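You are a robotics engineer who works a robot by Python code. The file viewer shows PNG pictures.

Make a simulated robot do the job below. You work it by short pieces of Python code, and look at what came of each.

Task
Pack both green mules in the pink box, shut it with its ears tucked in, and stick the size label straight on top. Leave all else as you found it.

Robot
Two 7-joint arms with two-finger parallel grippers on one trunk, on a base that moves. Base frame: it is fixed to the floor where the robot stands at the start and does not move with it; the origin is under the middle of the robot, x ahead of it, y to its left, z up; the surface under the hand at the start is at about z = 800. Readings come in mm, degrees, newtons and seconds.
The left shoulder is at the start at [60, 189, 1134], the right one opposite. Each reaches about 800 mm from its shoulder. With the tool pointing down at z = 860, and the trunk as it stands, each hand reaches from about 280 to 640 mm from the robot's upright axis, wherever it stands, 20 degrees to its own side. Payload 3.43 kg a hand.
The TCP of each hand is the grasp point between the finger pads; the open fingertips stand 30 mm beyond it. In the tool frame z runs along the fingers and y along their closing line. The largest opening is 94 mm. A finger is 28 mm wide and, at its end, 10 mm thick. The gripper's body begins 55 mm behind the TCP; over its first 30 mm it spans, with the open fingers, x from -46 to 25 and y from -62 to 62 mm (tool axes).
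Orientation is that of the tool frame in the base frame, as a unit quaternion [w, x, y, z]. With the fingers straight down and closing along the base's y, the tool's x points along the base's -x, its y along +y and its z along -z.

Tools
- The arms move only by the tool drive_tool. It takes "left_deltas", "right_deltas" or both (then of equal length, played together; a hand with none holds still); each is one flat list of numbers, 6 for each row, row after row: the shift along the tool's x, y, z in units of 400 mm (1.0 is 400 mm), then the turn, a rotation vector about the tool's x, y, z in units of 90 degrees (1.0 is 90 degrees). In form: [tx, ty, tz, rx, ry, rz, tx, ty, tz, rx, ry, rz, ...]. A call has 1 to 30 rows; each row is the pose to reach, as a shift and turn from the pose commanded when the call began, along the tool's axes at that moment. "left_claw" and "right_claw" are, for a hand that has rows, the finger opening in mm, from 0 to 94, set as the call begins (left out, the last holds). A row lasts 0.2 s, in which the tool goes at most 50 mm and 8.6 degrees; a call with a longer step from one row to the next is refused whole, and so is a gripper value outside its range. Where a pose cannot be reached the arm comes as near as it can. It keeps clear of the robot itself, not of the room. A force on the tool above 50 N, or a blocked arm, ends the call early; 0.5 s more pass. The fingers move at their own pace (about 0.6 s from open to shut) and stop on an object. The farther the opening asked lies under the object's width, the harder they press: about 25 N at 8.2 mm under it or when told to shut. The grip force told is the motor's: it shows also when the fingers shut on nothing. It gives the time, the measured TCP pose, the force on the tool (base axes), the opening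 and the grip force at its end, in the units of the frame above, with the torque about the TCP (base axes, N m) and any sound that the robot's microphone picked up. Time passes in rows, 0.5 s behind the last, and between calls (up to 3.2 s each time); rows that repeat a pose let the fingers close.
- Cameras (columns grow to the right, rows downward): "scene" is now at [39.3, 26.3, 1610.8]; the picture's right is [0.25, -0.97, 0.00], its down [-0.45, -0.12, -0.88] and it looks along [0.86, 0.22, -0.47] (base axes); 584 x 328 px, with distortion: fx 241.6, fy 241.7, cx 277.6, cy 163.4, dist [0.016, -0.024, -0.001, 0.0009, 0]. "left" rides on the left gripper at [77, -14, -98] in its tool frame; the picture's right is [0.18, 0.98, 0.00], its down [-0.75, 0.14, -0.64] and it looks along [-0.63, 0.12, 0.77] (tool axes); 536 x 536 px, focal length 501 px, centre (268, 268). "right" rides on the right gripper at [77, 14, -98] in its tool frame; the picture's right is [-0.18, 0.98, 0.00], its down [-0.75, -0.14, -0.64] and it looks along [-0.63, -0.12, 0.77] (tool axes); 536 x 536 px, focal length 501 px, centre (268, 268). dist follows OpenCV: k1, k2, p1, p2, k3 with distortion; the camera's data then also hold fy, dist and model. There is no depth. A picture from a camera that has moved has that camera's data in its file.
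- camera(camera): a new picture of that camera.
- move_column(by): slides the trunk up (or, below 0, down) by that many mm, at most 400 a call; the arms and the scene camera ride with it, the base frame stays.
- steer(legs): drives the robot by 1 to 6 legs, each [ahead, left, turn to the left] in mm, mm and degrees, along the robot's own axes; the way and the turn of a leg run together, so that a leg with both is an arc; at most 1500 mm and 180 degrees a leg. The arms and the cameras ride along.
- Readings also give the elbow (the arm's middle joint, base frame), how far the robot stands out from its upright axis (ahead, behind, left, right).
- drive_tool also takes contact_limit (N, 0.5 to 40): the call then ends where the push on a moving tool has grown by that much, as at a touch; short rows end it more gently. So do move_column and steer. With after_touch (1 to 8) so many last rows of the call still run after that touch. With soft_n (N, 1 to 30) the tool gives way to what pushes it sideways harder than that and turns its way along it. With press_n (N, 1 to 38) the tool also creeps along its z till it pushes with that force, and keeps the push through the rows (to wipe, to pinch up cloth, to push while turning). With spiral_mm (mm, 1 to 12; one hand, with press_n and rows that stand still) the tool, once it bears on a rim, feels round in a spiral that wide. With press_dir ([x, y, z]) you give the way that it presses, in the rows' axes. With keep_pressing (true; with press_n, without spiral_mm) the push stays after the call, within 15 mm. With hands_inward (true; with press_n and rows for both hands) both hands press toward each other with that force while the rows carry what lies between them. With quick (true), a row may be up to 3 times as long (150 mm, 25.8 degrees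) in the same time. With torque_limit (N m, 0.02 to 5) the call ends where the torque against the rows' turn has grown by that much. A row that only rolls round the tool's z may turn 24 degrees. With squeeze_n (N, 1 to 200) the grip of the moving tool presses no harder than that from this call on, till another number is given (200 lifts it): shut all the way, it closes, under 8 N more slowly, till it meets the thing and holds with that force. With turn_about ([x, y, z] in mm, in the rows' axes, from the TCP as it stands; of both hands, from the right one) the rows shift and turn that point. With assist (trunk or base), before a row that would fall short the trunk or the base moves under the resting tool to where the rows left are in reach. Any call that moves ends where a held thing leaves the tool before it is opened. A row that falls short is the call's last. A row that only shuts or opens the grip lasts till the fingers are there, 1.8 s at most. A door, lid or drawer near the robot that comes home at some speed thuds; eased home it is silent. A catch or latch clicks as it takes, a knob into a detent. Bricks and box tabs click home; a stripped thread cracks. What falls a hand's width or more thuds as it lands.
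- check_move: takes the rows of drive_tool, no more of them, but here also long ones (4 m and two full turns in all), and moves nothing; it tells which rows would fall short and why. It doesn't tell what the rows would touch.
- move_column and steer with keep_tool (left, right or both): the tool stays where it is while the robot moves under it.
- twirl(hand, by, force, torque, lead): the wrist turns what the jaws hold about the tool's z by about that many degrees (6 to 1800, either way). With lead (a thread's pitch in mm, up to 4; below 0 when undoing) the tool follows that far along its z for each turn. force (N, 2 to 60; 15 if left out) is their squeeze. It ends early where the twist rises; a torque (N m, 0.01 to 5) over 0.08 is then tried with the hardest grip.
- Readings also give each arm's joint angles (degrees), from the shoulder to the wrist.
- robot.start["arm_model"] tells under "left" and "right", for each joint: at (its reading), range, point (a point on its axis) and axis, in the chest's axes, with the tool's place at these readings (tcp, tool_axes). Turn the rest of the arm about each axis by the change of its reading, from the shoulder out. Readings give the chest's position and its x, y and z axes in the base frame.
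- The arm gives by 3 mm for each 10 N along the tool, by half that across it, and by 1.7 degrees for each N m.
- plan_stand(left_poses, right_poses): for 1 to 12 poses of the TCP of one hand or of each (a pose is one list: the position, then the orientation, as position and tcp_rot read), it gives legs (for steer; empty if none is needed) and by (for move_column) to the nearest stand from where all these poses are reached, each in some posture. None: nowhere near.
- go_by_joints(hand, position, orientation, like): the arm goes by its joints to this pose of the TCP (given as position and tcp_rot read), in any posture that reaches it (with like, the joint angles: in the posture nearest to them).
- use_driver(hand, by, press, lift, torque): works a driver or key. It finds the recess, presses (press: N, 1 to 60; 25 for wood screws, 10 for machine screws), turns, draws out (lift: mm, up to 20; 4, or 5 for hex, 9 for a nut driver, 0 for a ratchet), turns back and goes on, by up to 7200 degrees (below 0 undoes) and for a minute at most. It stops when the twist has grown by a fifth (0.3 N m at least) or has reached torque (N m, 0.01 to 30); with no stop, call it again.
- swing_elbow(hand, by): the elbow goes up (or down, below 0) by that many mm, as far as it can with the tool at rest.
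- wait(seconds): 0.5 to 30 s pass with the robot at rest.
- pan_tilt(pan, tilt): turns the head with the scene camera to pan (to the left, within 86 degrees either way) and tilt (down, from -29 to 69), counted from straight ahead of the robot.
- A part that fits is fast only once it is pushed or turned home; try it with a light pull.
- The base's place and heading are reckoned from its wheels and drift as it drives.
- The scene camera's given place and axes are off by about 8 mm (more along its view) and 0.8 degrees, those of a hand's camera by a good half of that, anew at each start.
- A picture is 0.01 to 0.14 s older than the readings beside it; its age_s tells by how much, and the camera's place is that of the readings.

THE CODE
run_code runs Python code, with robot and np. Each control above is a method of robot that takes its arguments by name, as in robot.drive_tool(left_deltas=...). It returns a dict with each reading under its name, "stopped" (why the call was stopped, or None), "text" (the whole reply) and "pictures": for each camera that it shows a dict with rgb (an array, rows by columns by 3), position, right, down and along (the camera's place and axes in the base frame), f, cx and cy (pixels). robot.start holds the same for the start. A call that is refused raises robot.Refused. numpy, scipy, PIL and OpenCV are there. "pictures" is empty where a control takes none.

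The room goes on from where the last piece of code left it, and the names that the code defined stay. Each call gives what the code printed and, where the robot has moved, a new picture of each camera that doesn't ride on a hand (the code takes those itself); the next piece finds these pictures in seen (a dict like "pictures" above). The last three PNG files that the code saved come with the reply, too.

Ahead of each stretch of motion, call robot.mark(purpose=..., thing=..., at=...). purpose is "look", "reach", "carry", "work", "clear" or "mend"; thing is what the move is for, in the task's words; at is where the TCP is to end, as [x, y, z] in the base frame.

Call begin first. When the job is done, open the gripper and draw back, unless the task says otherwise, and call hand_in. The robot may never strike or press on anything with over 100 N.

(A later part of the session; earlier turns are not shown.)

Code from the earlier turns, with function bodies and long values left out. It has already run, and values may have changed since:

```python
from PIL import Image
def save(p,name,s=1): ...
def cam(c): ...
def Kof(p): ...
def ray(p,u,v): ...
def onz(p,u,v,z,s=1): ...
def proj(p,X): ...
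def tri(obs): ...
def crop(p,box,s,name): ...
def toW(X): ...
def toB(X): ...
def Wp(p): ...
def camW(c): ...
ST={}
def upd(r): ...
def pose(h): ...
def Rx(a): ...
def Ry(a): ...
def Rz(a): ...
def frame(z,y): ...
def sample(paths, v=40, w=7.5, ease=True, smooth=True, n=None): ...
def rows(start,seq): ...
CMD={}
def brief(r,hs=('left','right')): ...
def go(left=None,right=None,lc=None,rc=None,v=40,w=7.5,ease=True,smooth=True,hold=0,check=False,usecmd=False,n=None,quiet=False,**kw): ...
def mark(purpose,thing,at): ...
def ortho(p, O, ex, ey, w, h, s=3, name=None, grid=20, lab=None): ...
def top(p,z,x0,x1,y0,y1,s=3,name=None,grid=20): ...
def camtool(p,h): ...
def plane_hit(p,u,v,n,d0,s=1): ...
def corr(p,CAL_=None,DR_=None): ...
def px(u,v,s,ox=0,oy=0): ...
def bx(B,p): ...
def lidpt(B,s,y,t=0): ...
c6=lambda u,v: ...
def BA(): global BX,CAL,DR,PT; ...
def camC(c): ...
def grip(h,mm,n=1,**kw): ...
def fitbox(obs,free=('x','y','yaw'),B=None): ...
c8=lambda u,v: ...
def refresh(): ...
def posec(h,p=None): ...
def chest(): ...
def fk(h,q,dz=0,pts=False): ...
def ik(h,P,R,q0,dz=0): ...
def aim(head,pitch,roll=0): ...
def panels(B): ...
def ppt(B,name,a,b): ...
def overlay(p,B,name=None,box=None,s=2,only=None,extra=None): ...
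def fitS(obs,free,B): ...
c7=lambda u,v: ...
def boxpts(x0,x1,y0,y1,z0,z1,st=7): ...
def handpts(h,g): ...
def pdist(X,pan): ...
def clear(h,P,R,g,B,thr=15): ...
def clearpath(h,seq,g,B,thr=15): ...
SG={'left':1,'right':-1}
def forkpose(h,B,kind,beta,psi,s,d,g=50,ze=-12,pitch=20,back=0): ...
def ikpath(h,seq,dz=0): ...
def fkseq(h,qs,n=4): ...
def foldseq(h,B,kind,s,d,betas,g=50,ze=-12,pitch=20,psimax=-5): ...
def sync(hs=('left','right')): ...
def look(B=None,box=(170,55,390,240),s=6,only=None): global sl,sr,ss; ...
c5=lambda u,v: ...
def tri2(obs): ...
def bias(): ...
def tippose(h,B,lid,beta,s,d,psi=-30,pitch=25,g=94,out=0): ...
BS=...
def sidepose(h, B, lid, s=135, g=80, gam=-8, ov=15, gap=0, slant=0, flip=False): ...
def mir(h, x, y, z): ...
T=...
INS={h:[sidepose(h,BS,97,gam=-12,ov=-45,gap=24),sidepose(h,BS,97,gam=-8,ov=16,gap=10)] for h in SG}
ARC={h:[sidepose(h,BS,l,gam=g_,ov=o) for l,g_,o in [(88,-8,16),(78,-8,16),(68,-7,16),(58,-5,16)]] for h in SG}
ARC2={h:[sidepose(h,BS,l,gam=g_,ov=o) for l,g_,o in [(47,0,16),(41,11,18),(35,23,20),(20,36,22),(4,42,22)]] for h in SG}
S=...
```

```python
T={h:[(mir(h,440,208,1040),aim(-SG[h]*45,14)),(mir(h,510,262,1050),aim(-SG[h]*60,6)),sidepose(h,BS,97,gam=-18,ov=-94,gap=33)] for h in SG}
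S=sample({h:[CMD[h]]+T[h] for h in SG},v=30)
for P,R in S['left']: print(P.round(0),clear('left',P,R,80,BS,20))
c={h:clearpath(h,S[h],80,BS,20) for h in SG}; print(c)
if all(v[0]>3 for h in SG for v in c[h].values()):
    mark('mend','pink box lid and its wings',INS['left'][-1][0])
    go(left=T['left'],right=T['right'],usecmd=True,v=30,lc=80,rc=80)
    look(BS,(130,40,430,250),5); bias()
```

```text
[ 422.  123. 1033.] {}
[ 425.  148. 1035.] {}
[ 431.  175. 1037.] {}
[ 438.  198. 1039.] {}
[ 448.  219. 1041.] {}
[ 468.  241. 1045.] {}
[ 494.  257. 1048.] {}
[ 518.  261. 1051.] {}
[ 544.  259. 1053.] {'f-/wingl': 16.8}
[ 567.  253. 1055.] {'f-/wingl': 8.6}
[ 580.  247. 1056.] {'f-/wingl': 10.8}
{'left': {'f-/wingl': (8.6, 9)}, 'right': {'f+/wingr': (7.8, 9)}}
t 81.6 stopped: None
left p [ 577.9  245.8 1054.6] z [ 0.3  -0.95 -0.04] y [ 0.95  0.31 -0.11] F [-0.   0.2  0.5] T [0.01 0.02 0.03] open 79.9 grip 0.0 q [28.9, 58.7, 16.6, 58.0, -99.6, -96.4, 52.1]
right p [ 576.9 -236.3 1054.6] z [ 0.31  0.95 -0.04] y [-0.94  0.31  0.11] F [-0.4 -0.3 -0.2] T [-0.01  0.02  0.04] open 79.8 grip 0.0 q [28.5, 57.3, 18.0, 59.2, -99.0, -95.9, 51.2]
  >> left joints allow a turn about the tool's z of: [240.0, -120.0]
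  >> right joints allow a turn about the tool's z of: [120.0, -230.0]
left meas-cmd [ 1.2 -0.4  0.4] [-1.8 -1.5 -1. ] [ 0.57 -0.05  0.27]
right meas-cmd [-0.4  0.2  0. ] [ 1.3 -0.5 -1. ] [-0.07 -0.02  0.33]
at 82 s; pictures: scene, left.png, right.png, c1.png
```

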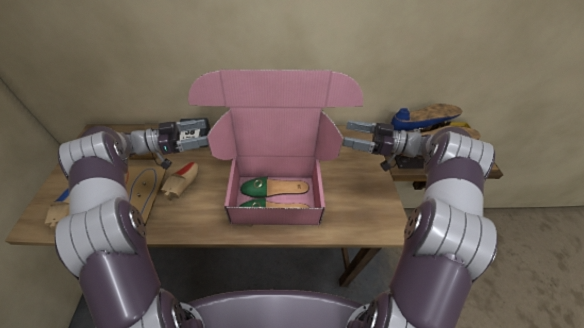

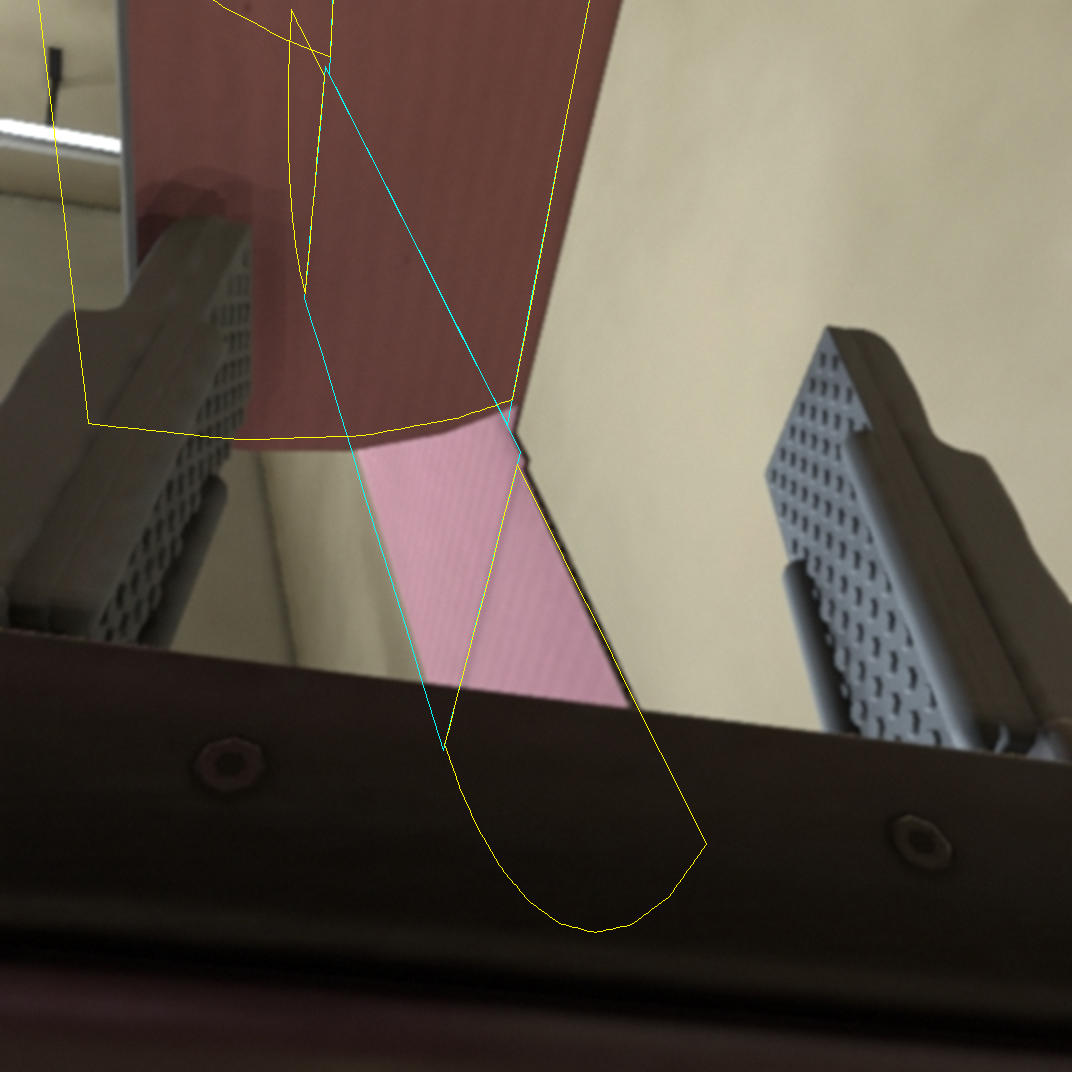

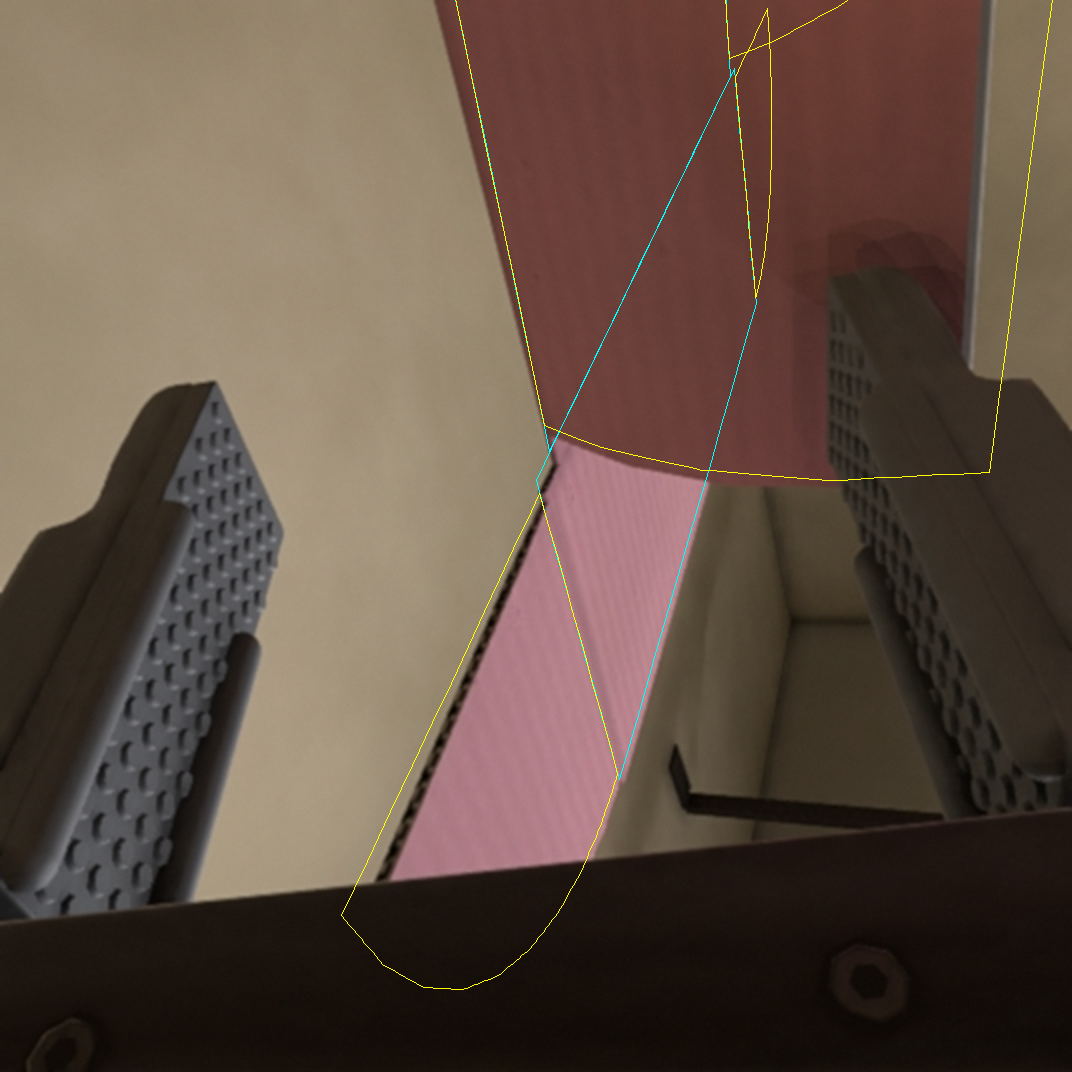

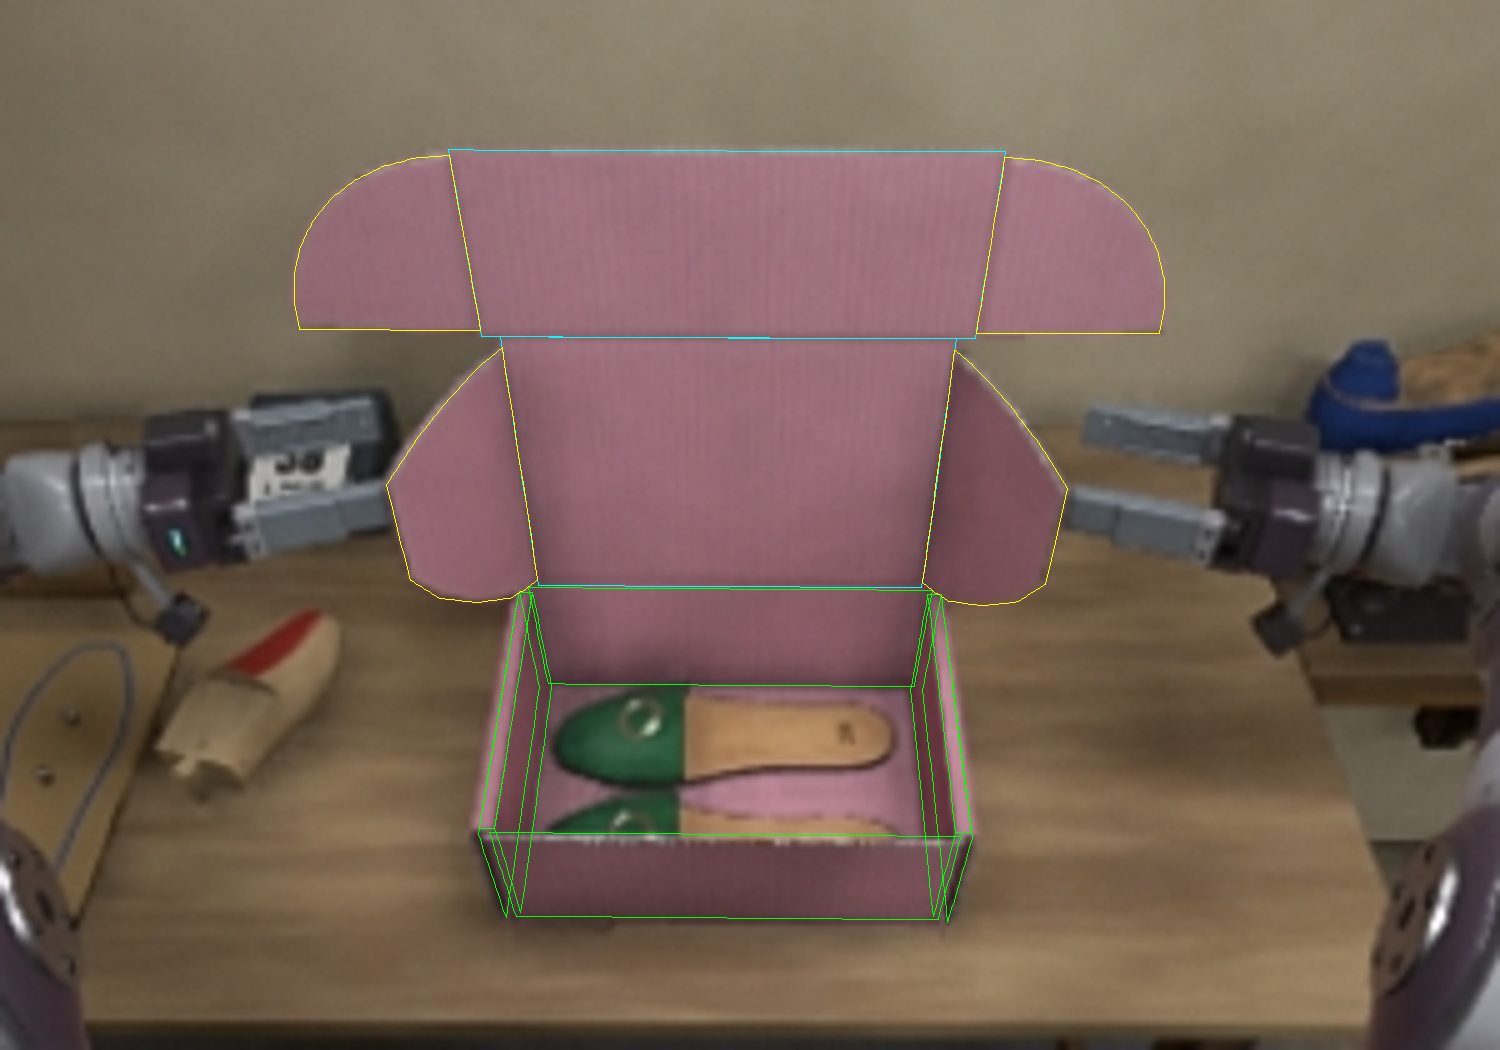

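```python
BS.update(hx=204.,lid=95.5,flap=0.5,wl=55.5,wr=55.5)
INS={h:[sidepose(h,BS,95.5,gam=-17,ov=-85,gap=38),sidepose(h,BS,95.5,gam=-12,ov=-45,gap=27),sidepose(h,BS,95.5,gam=-8,ov=17,gap=12)] for h in SG}
print([p.round(0) for p,_ in INS['left']])
go(left=INS['left'],right=INS['right'],usecmd=True,v=18)
look(BS|dict(wl=112,wr=112),(130,40,430,250),5); bias()
```

```text
[array([ 591.,  240., 1054.]), array([ 596.,  207., 1053.]), array([ 594.,  149., 1054.])]
t 83.6 stopped: None
left p [ 594.   148.7 1053.3] z [ 0.13 -0.99 -0.01] y [ 0.99  0.13 -0.09] F [-0.2  1.5  0.1] T [-0.06 -0.01 -0.1 ] open 79.9 grip 0.2 q [17.7, 62.5, 14.9, 54.0, -97.3, -96.9, 53.2]
right p [ 590.9 -139.9 1055.1] z [ 0.14  0.99 -0.01] y [-0.99  0.15  0.09] F [ 0.4 -1.4 -0.3] T [0.   0.01 0.07] open 79.8 grip 0.0 q [17.2, 60.9, 16.3, 55.3, -96.6, -96.1, 52.1]
  >> left joints allow a turn about the tool's z of: [240.0, -120.0]
  >> right joints allow a turn about the tool's z of: [120.0, -240.0]
left meas-cmd [0.6 0.4 0.1] [-0.3 -0.2 -0.3] [0.07 0.03 0.04]
right meas-cmd [-1.6 -0.9  2.3] [-0.9 -2.2  1.5] [ 0.   -0.26  0.3 ]
at 84 s; pictures: scene, left.png, right.png, c1.png
```

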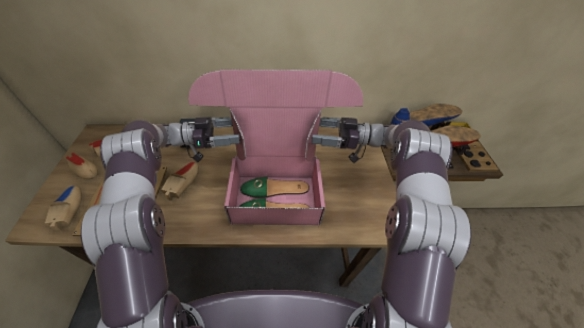

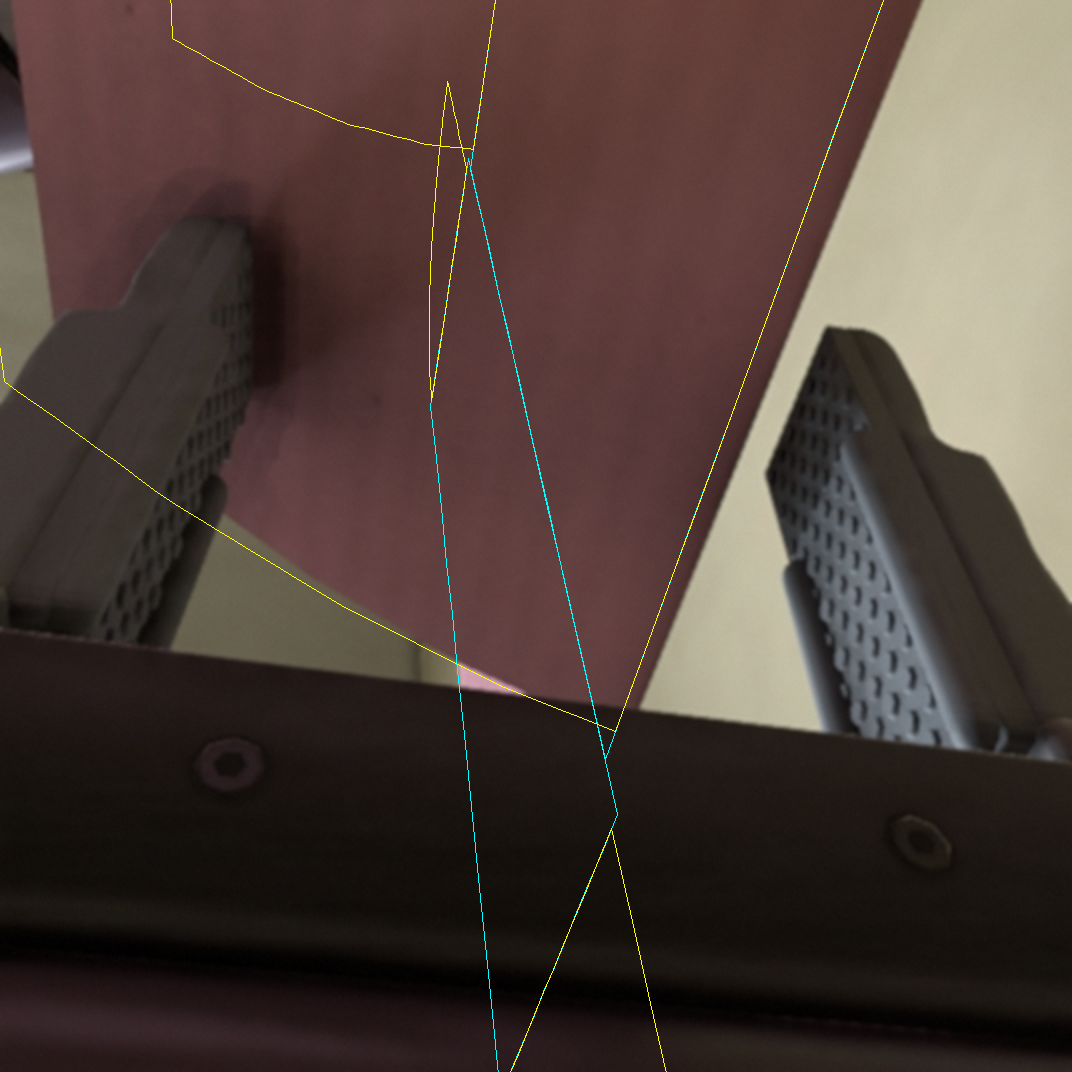

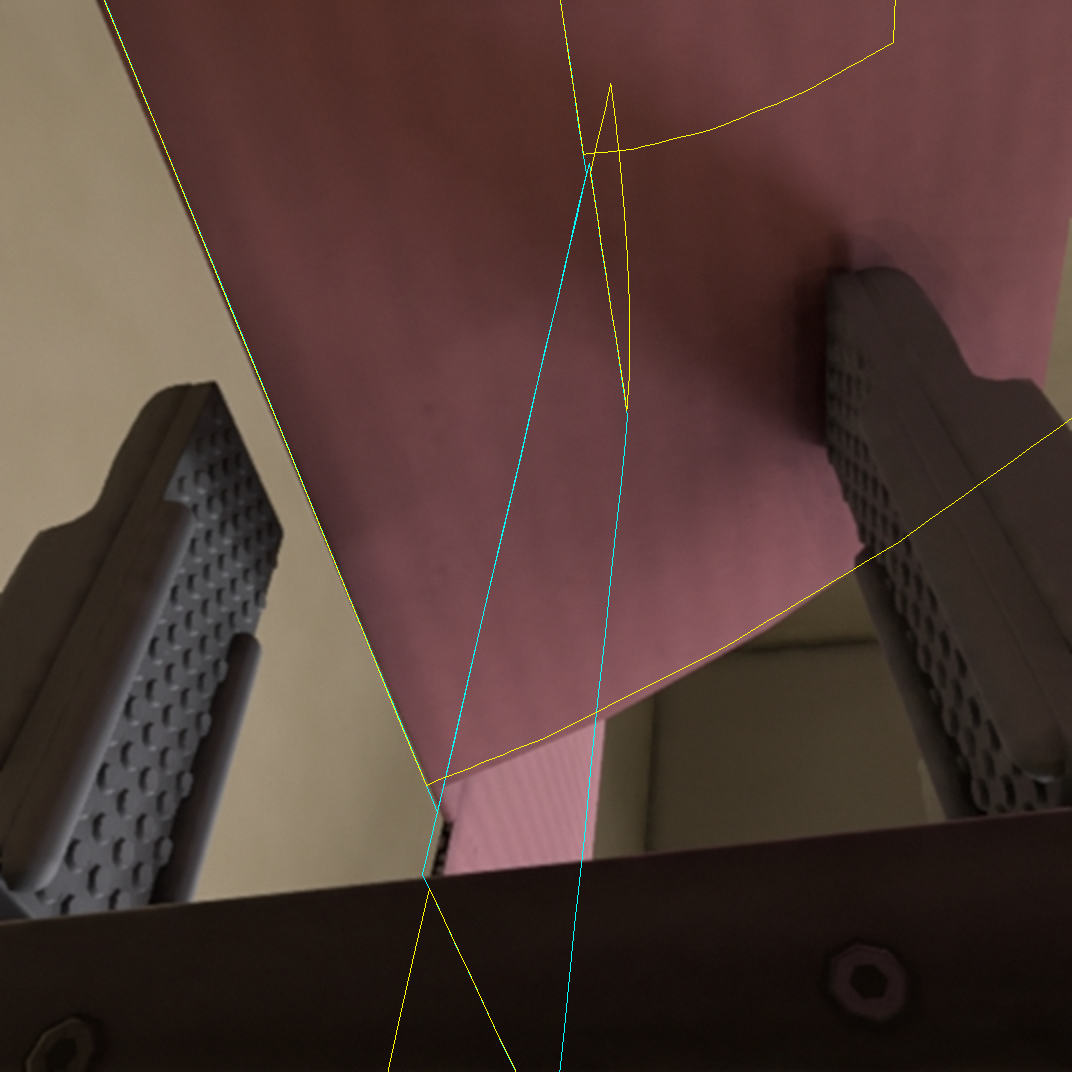

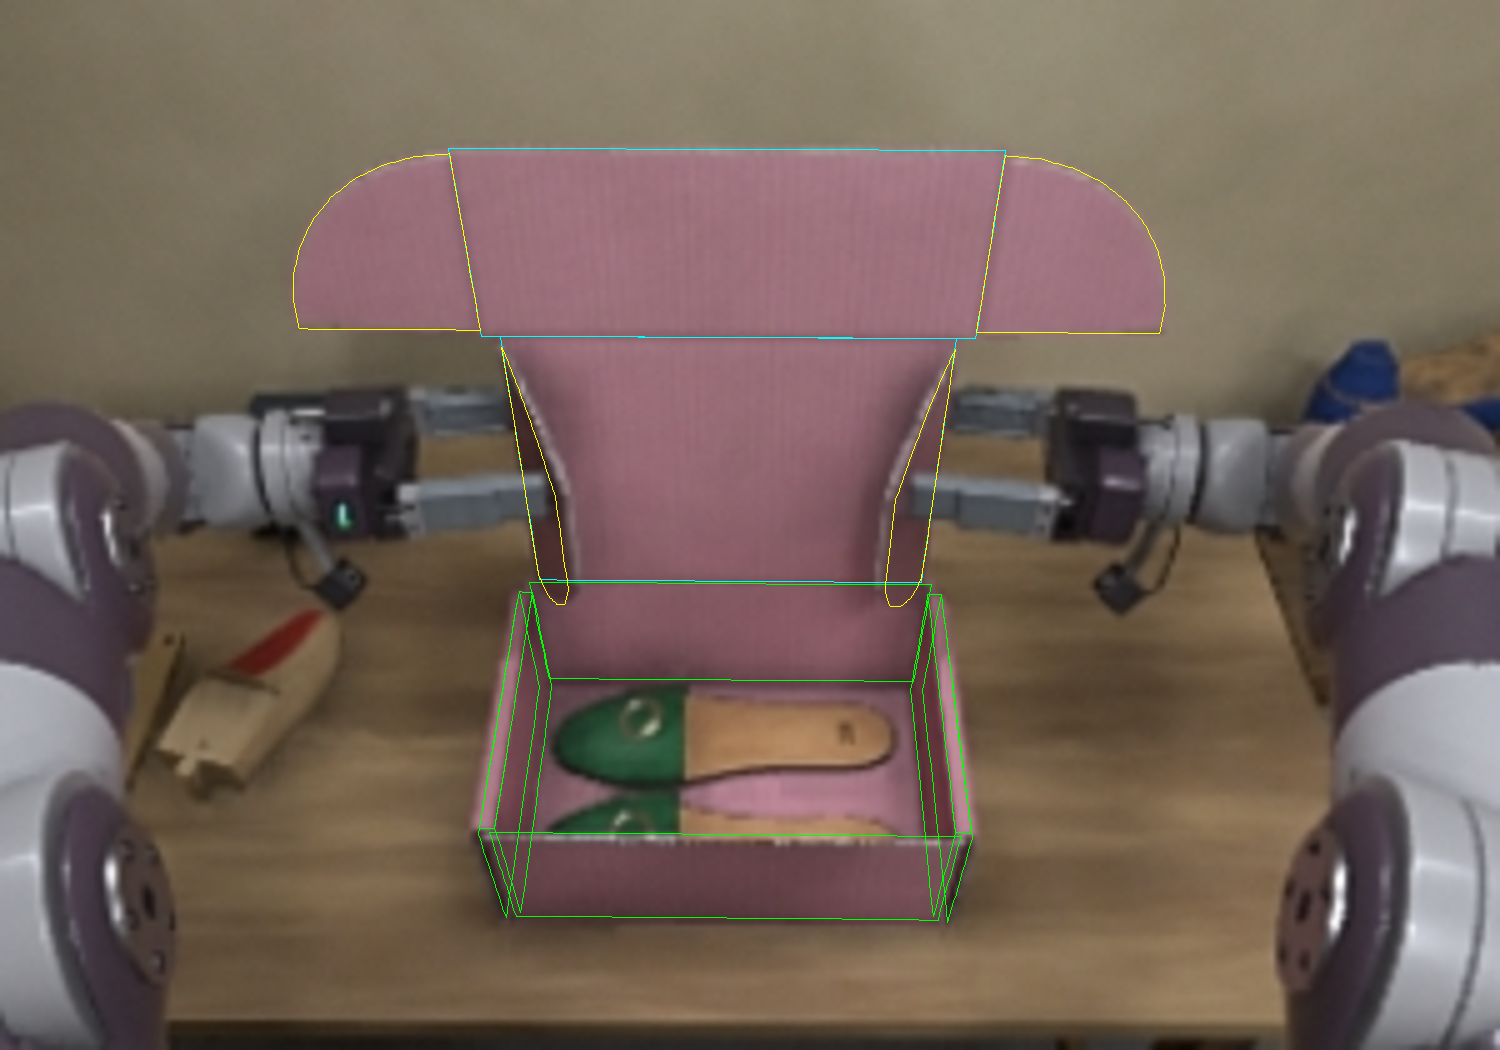

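```python
BS.update(hx=198.)
ARC={h:[sidepose(h,BS,l,gam=g_,ov=o) for l,g_,o in [(92,-8,17),(84,-8,17),(76,-7,17),(68,-6,17),(59,-4,17),(50,-2,17)]] for h in SG}
mark('work','pink box lid',ARC['left'][-1][0])
go(left=ARC['left'],right=ARC['right'],usecmd=True,v=16,w=6)
look(BS|dict(wl=106,wr=106,lid=50),(150,90,410,260),6); bias()
```

```text
t 86.4 stopped: None
left p [485.3 153.  995.6] z [ 0.02 -1.    0.02] y [0.76 0.03 0.64] F [1.6 1.2 1.1] T [-0.01 -0.02  0.02] open 80.5 grip 0.7 q [21.8, 52.7, 33.2, 64.3, -107.4, -101.1, -12.0]
right p [ 484.4 -141.8  996.8] z [0.04 1.   0.02] y [-0.76  0.04 -0.65] F [-0.3 -1.4  0.4] T [-0.06  0.01  0.02] open 79.8 grip 0.1 q [21.1, 51.1, 34.7, 65.4, -106.2, -100.1, -12.7]
  >> left joints allow a turn about the tool's z of: [170.0, -180.0]
  >> right joints allow a turn about the tool's z of: [190.0, -170.0]
left meas-cmd [ 1.6 -0.2  0. ] [-0.8 -1.2 -0.8] [ 0.07 -0.1   0.18]
right meas-cmd [-0.1  0.2  1.5] [ 0.8 -0.8  0.4] [ 0.08 -0.02 -0.22]
at 86 s; pictures: scene, left.png, right.png, c1.png
```

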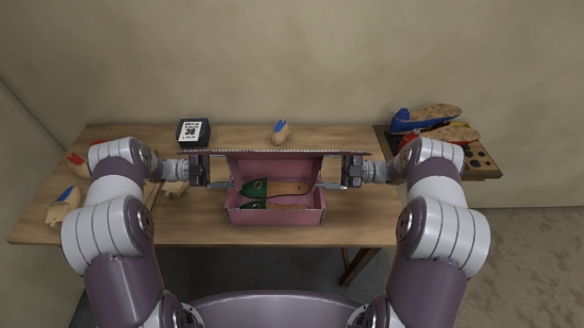

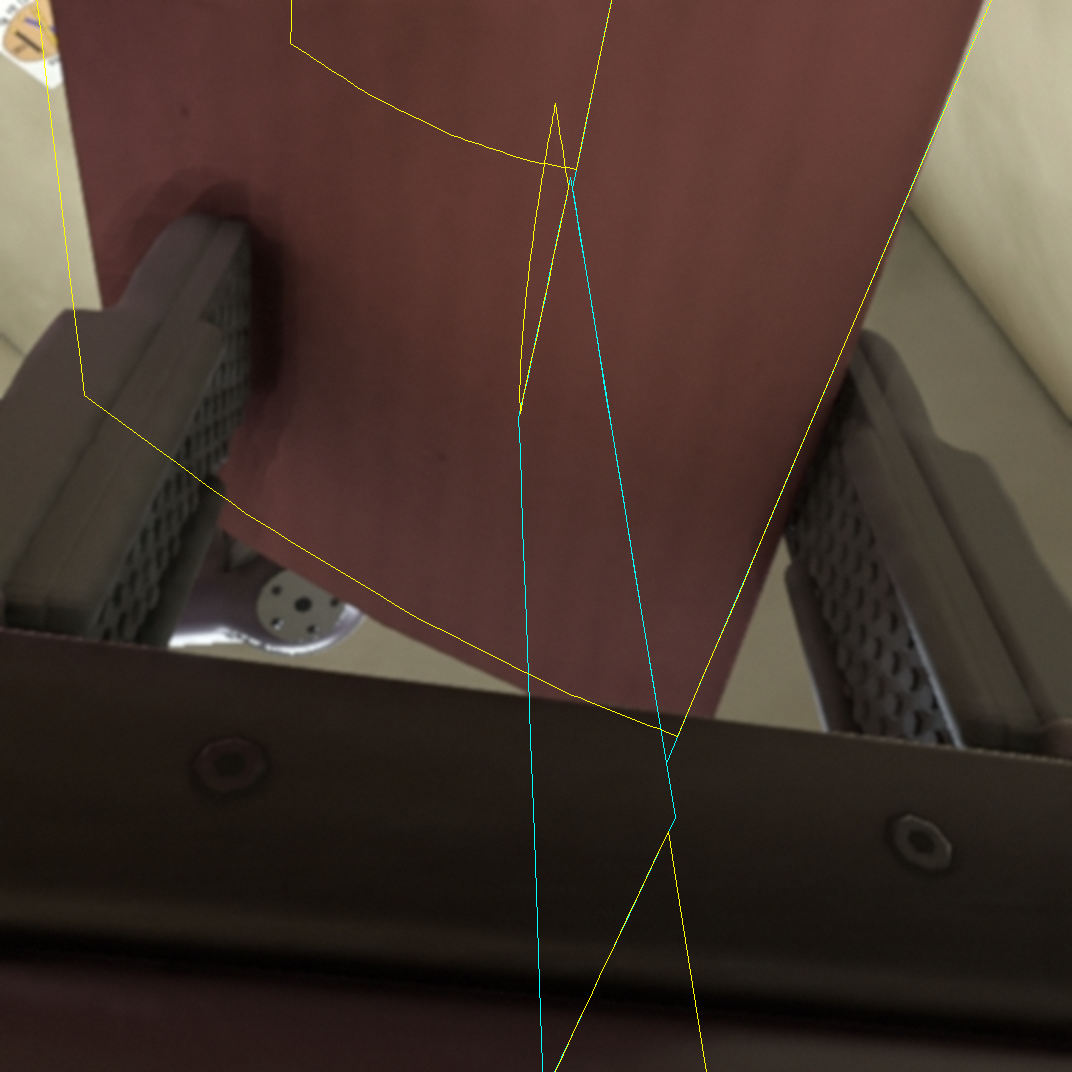

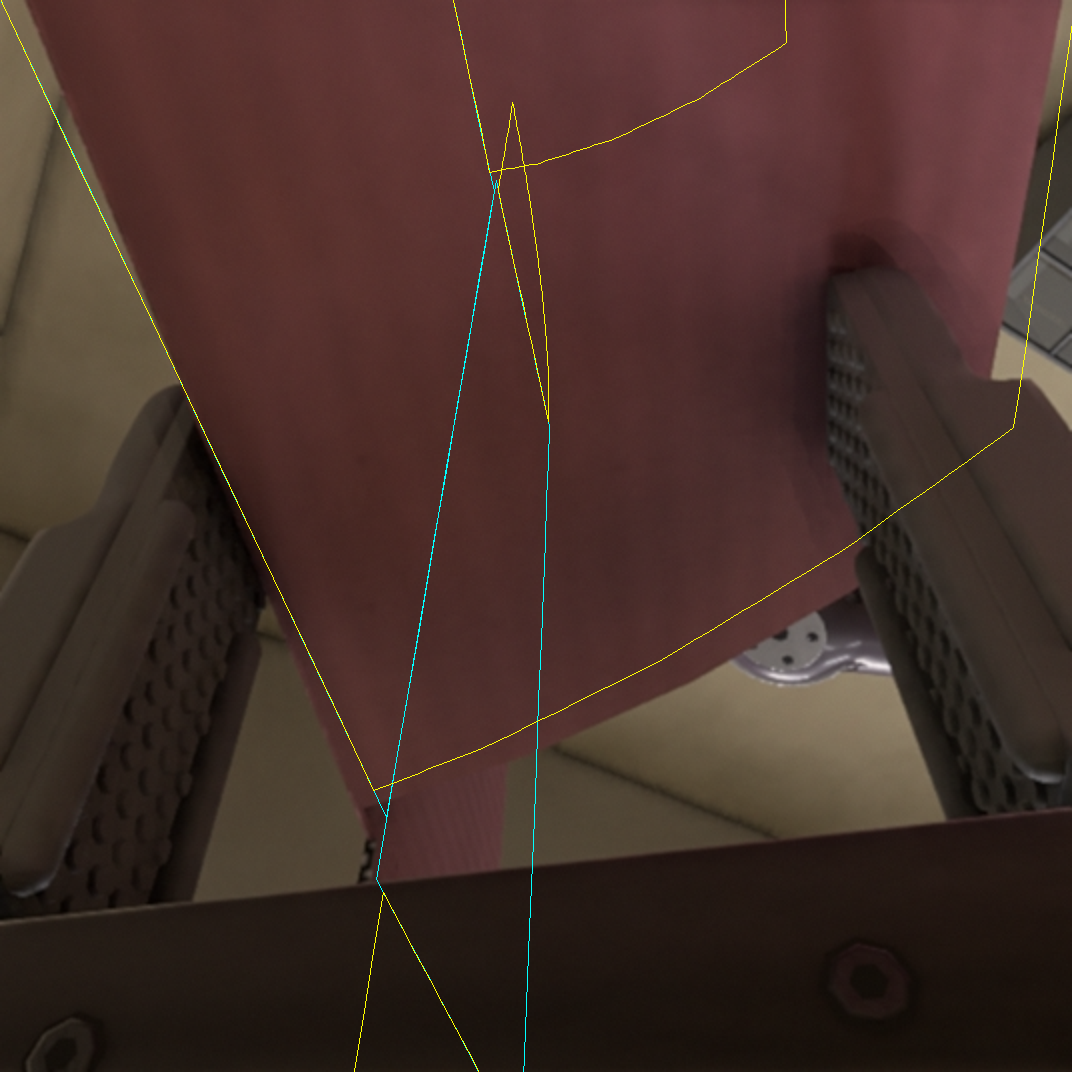

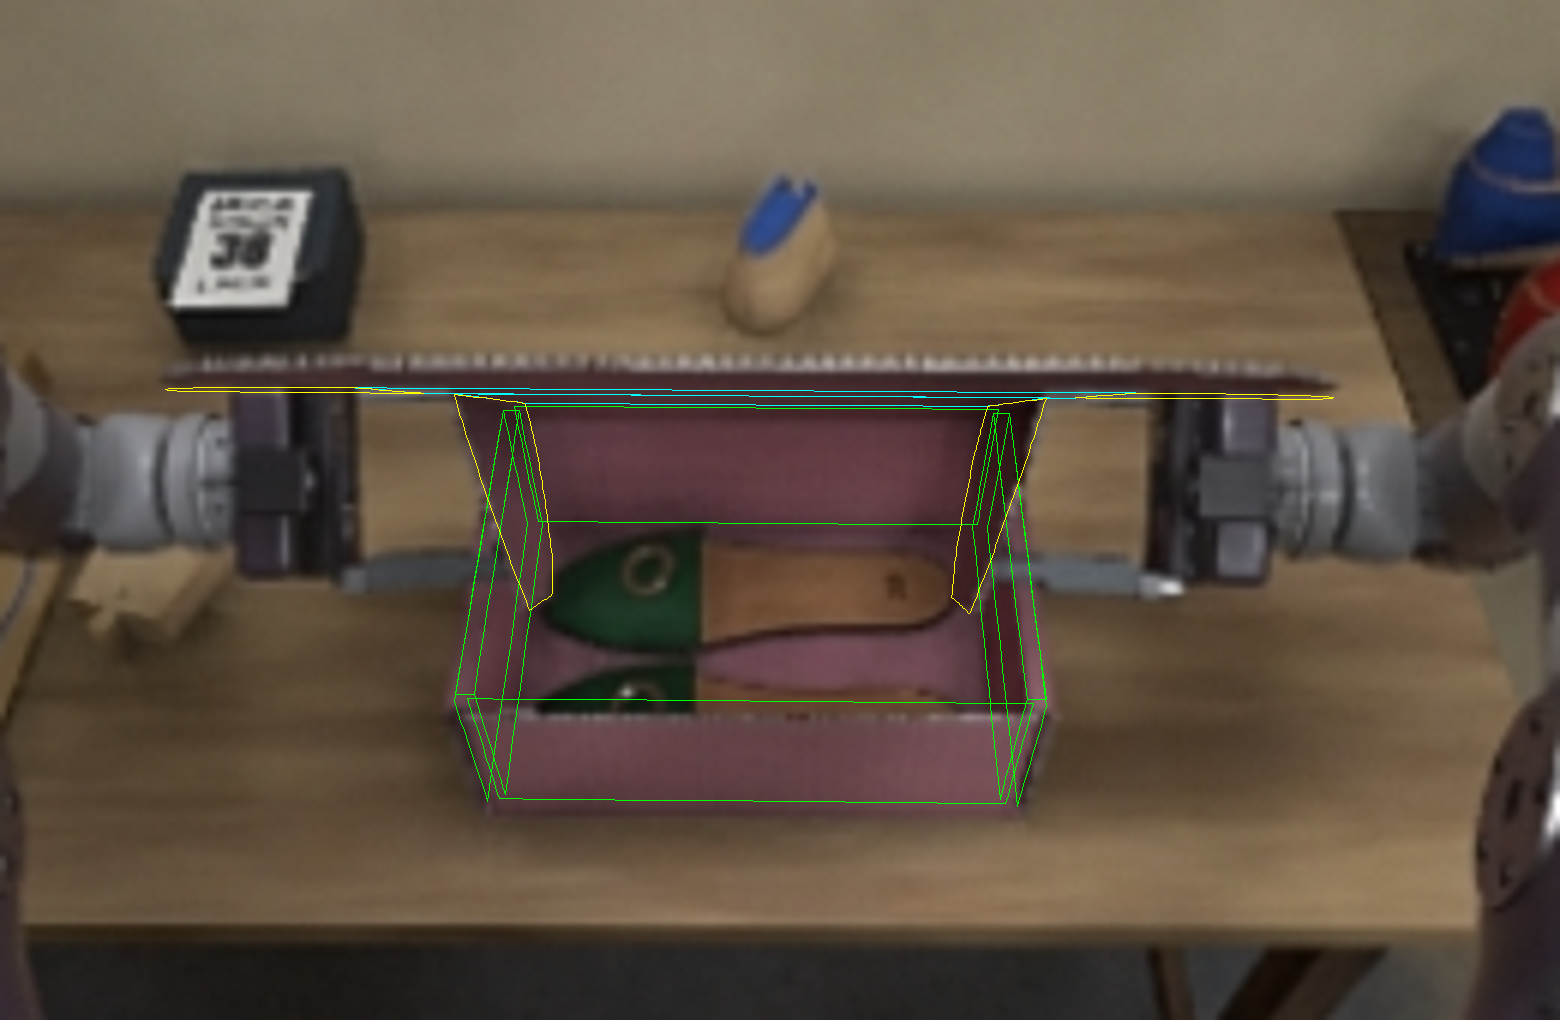

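```python
c6=lambda u,v:px(u,v,6,150,90)
crop(ss,(190,140,370,240),8,'c2.png')
BS=fitS([(('outl',0,113),ss,c6(447,714)),(('outr',0,113),ss,c6(1054,716)),(('outl',0,0),ss,c6(485,815)),(('outr',0,0),ss,c6(1022,817)),(('flap',114,147.2),ss,c6(352,362)),(('flap',114,-147.2),ss,c6(1140,366))],('x','y','yaw','lid'),BS|dict(lid=52,flap=2))
BS.update(wl=104,wr=104)
A2={h:[sidepose(h,BS,l,gam=g_,ov=o) for l,g_,o in [(47,1,17),(42,12,19),(36,24,21),(28,32,22),(18,38,23),(8,41,23),(2,42,23)]] for h in SG}
for (P,R),l in zip(A2['left'],(47,42,36,28,18,8,2)): print(P.round(0),clear('left',P,R,80,BS|dict(lid=l,wl=90),12))
go(left=A2['left'],right=A2['right'],usecmd=True,v=14,w=6,check=True)
```

```text
{'x': 394.8, 'y': 6.7, 'yaw': -0.2, 'lid': 53.3} res [ 1.1  0.1 -0.7  0.3  0.4 -0.2 -0.3 -0.  -0.3  0.1  0.1 -0.1]
[475. 156. 991.] {'f+/lid': 2.0, 'f+/wingl': 2.4, 'f-/wingl': 0.4}
[473. 161. 985.] {'f+/lid': 2.0, 'f+/wingl': 5.9, 'f-/wingl': -1.0}
[472. 165. 979.] {'f+/lid': 2.0, 'f+/wingl': 10.2, 'f-/outl': 9.8, 'f-/topl': 9.8, 'f-/wingl': 10.0}
[467. 167. 967.] {'f+/lid': 2.0, 'f-/outl': 5.7, 'f-/topl': 5.7}
[462. 168. 949.] {'f+/lid': 2.0, 'f-/outl': 11.0}
[459. 168. 929.] {'f+/lid': 2.0}
[458. 168. 915.] {'f+/lid': 2.0}
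14 rows; every row is in reach
at 86 s; pictures: scene, c2.png
```

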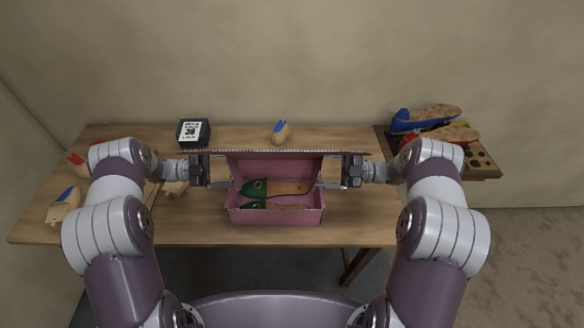

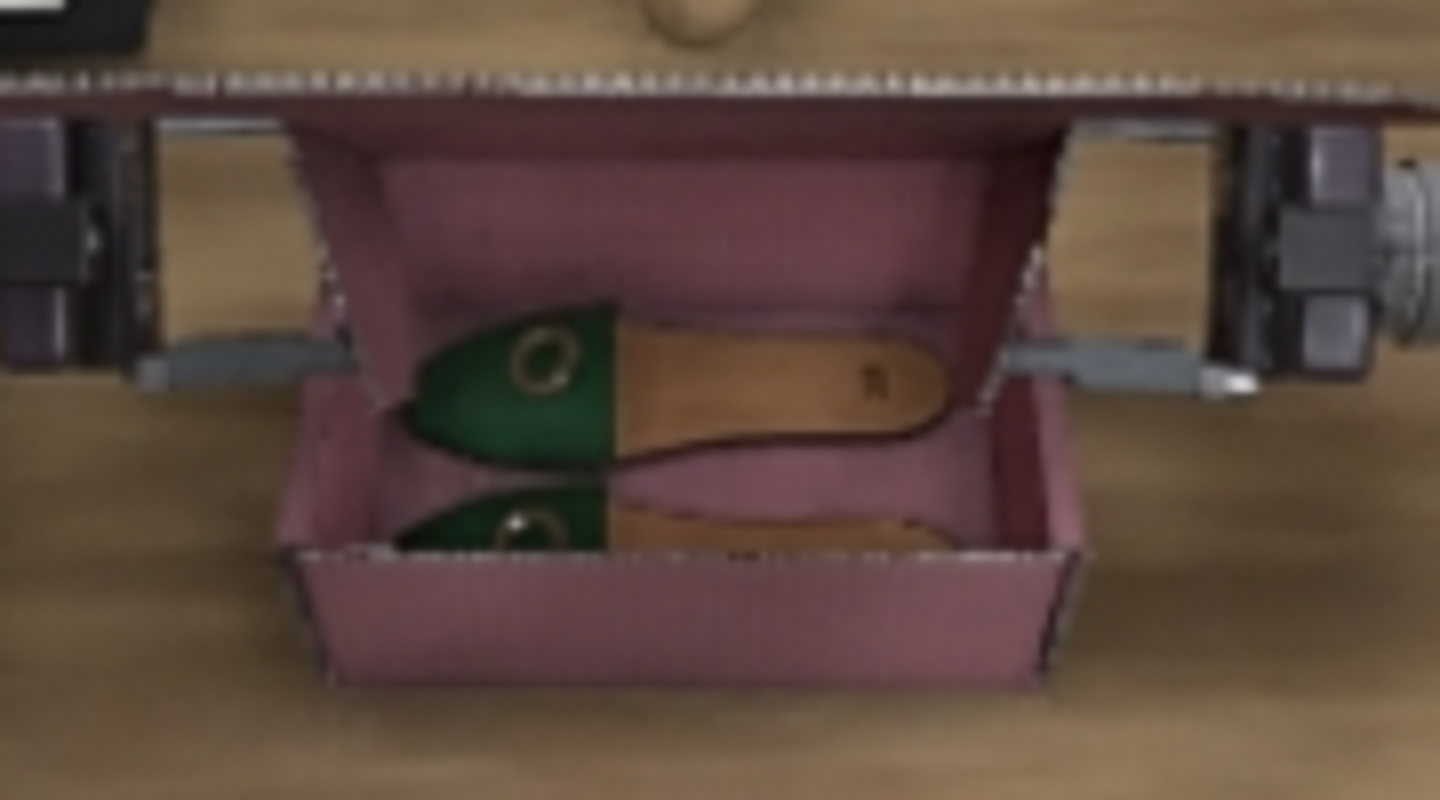

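```python
mark('work','pink box lid',A2['left'][-1][0])
go(left=A2['left'][:5],right=A2['right'][:5],usecmd=True,v=14,w=6)
sa=camC('scene'); overlay(sa,BS|dict(lid=18,wl=90,wr=90),'c2.png',(150,120,410,270),6)
if max(np.linalg.norm(ST[h+'_wrist_force']) for h in SG)<5:
    go(left=A2['left'][5:],right=A2['right'][5:],usecmd=True,v=8,w=6,contact_limit=5)
sl,sr,ss=camC('left'),camC('right'),camC('scene')
Bc=BS|dict(lid=2,wl=90,wr=90)
Image.fromarray(np.hstack([np.array(overlay(sl,Bc,s=1.5)),np.array(overlay(sr,Bc,s=1.5))])).save('c3.png')
overlay(ss,Bc,'c1.png',(150,120,410,270),6,only=('lid','flap','ear')); bias()
```

```text
t 89.1 stopped: None
left p [460.8 165.7 948. ] z [-0.19 -0.79 -0.58] y [ 0.24 -0.62  0.75] F [ 0.9 -0.6  0.3] T [-0.07 -0.01  0.02] open 80.2 grip 1.1 q [17.3, 40.1, 37.0, 64.5, -134.7, -78.4, -34.9]
right p [ 462.3 -155.9  949.5] z [-0.19  0.79 -0.59] y [-0.24 -0.62 -0.75] F [-0.3  0.1  0.2] T [ 0.02  0.01 -0.03] open 79.8 grip 0.1 q [16.6, 39.6, 37.6, 64.4, -134.1, -78.0, -34.5]
  >> left joints allow a turn about the tool's z of: [140.0, -210.0]
  >> right joints allow a turn about the tool's z of: [210.0, -140.0]
t 91.0 stopped: None
left p [458.  166.6 913.6] z [-0.02 -0.74 -0.67] y [ 0.02 -0.67  0.74] F [ 0.7 -0.2  2.1] T [-0.04  0.01  0.01] open 80.2 grip 0.9 q [17.8, 33.5, 45.5, 69.6, -128.5, -63.6, -54.4]
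right p [ 458.5 -156.5  914.2] z [-0.01  0.74 -0.67] y [-0.02 -0.67 -0.74] F [-0.3 -0.2 -0.3] T [ 0.01  0.01 -0.01] open 79.9 grip 0.2 q [17.1, 33.0, 46.3, 69.4, -127.8, -63.3, -54.4]
  >> left joints allow a turn about the tool's z of: [120.0, -230.0]
  >> right joints allow a turn about the tool's z of: [230.0, -120.0]
left meas-cmd [ 1.2 -1.   0.8] [-0.4 -1.9 -1.7] [ 0.17 -0.11  0.29]
right meas-cmd [ 0.4 -2.   0.7] [ 1.5 -0.8 -1.1] [ 0.02 -0.29 -0.09]
at 91 s; pictures: scene, c2.png, c3.png, c1.png
```

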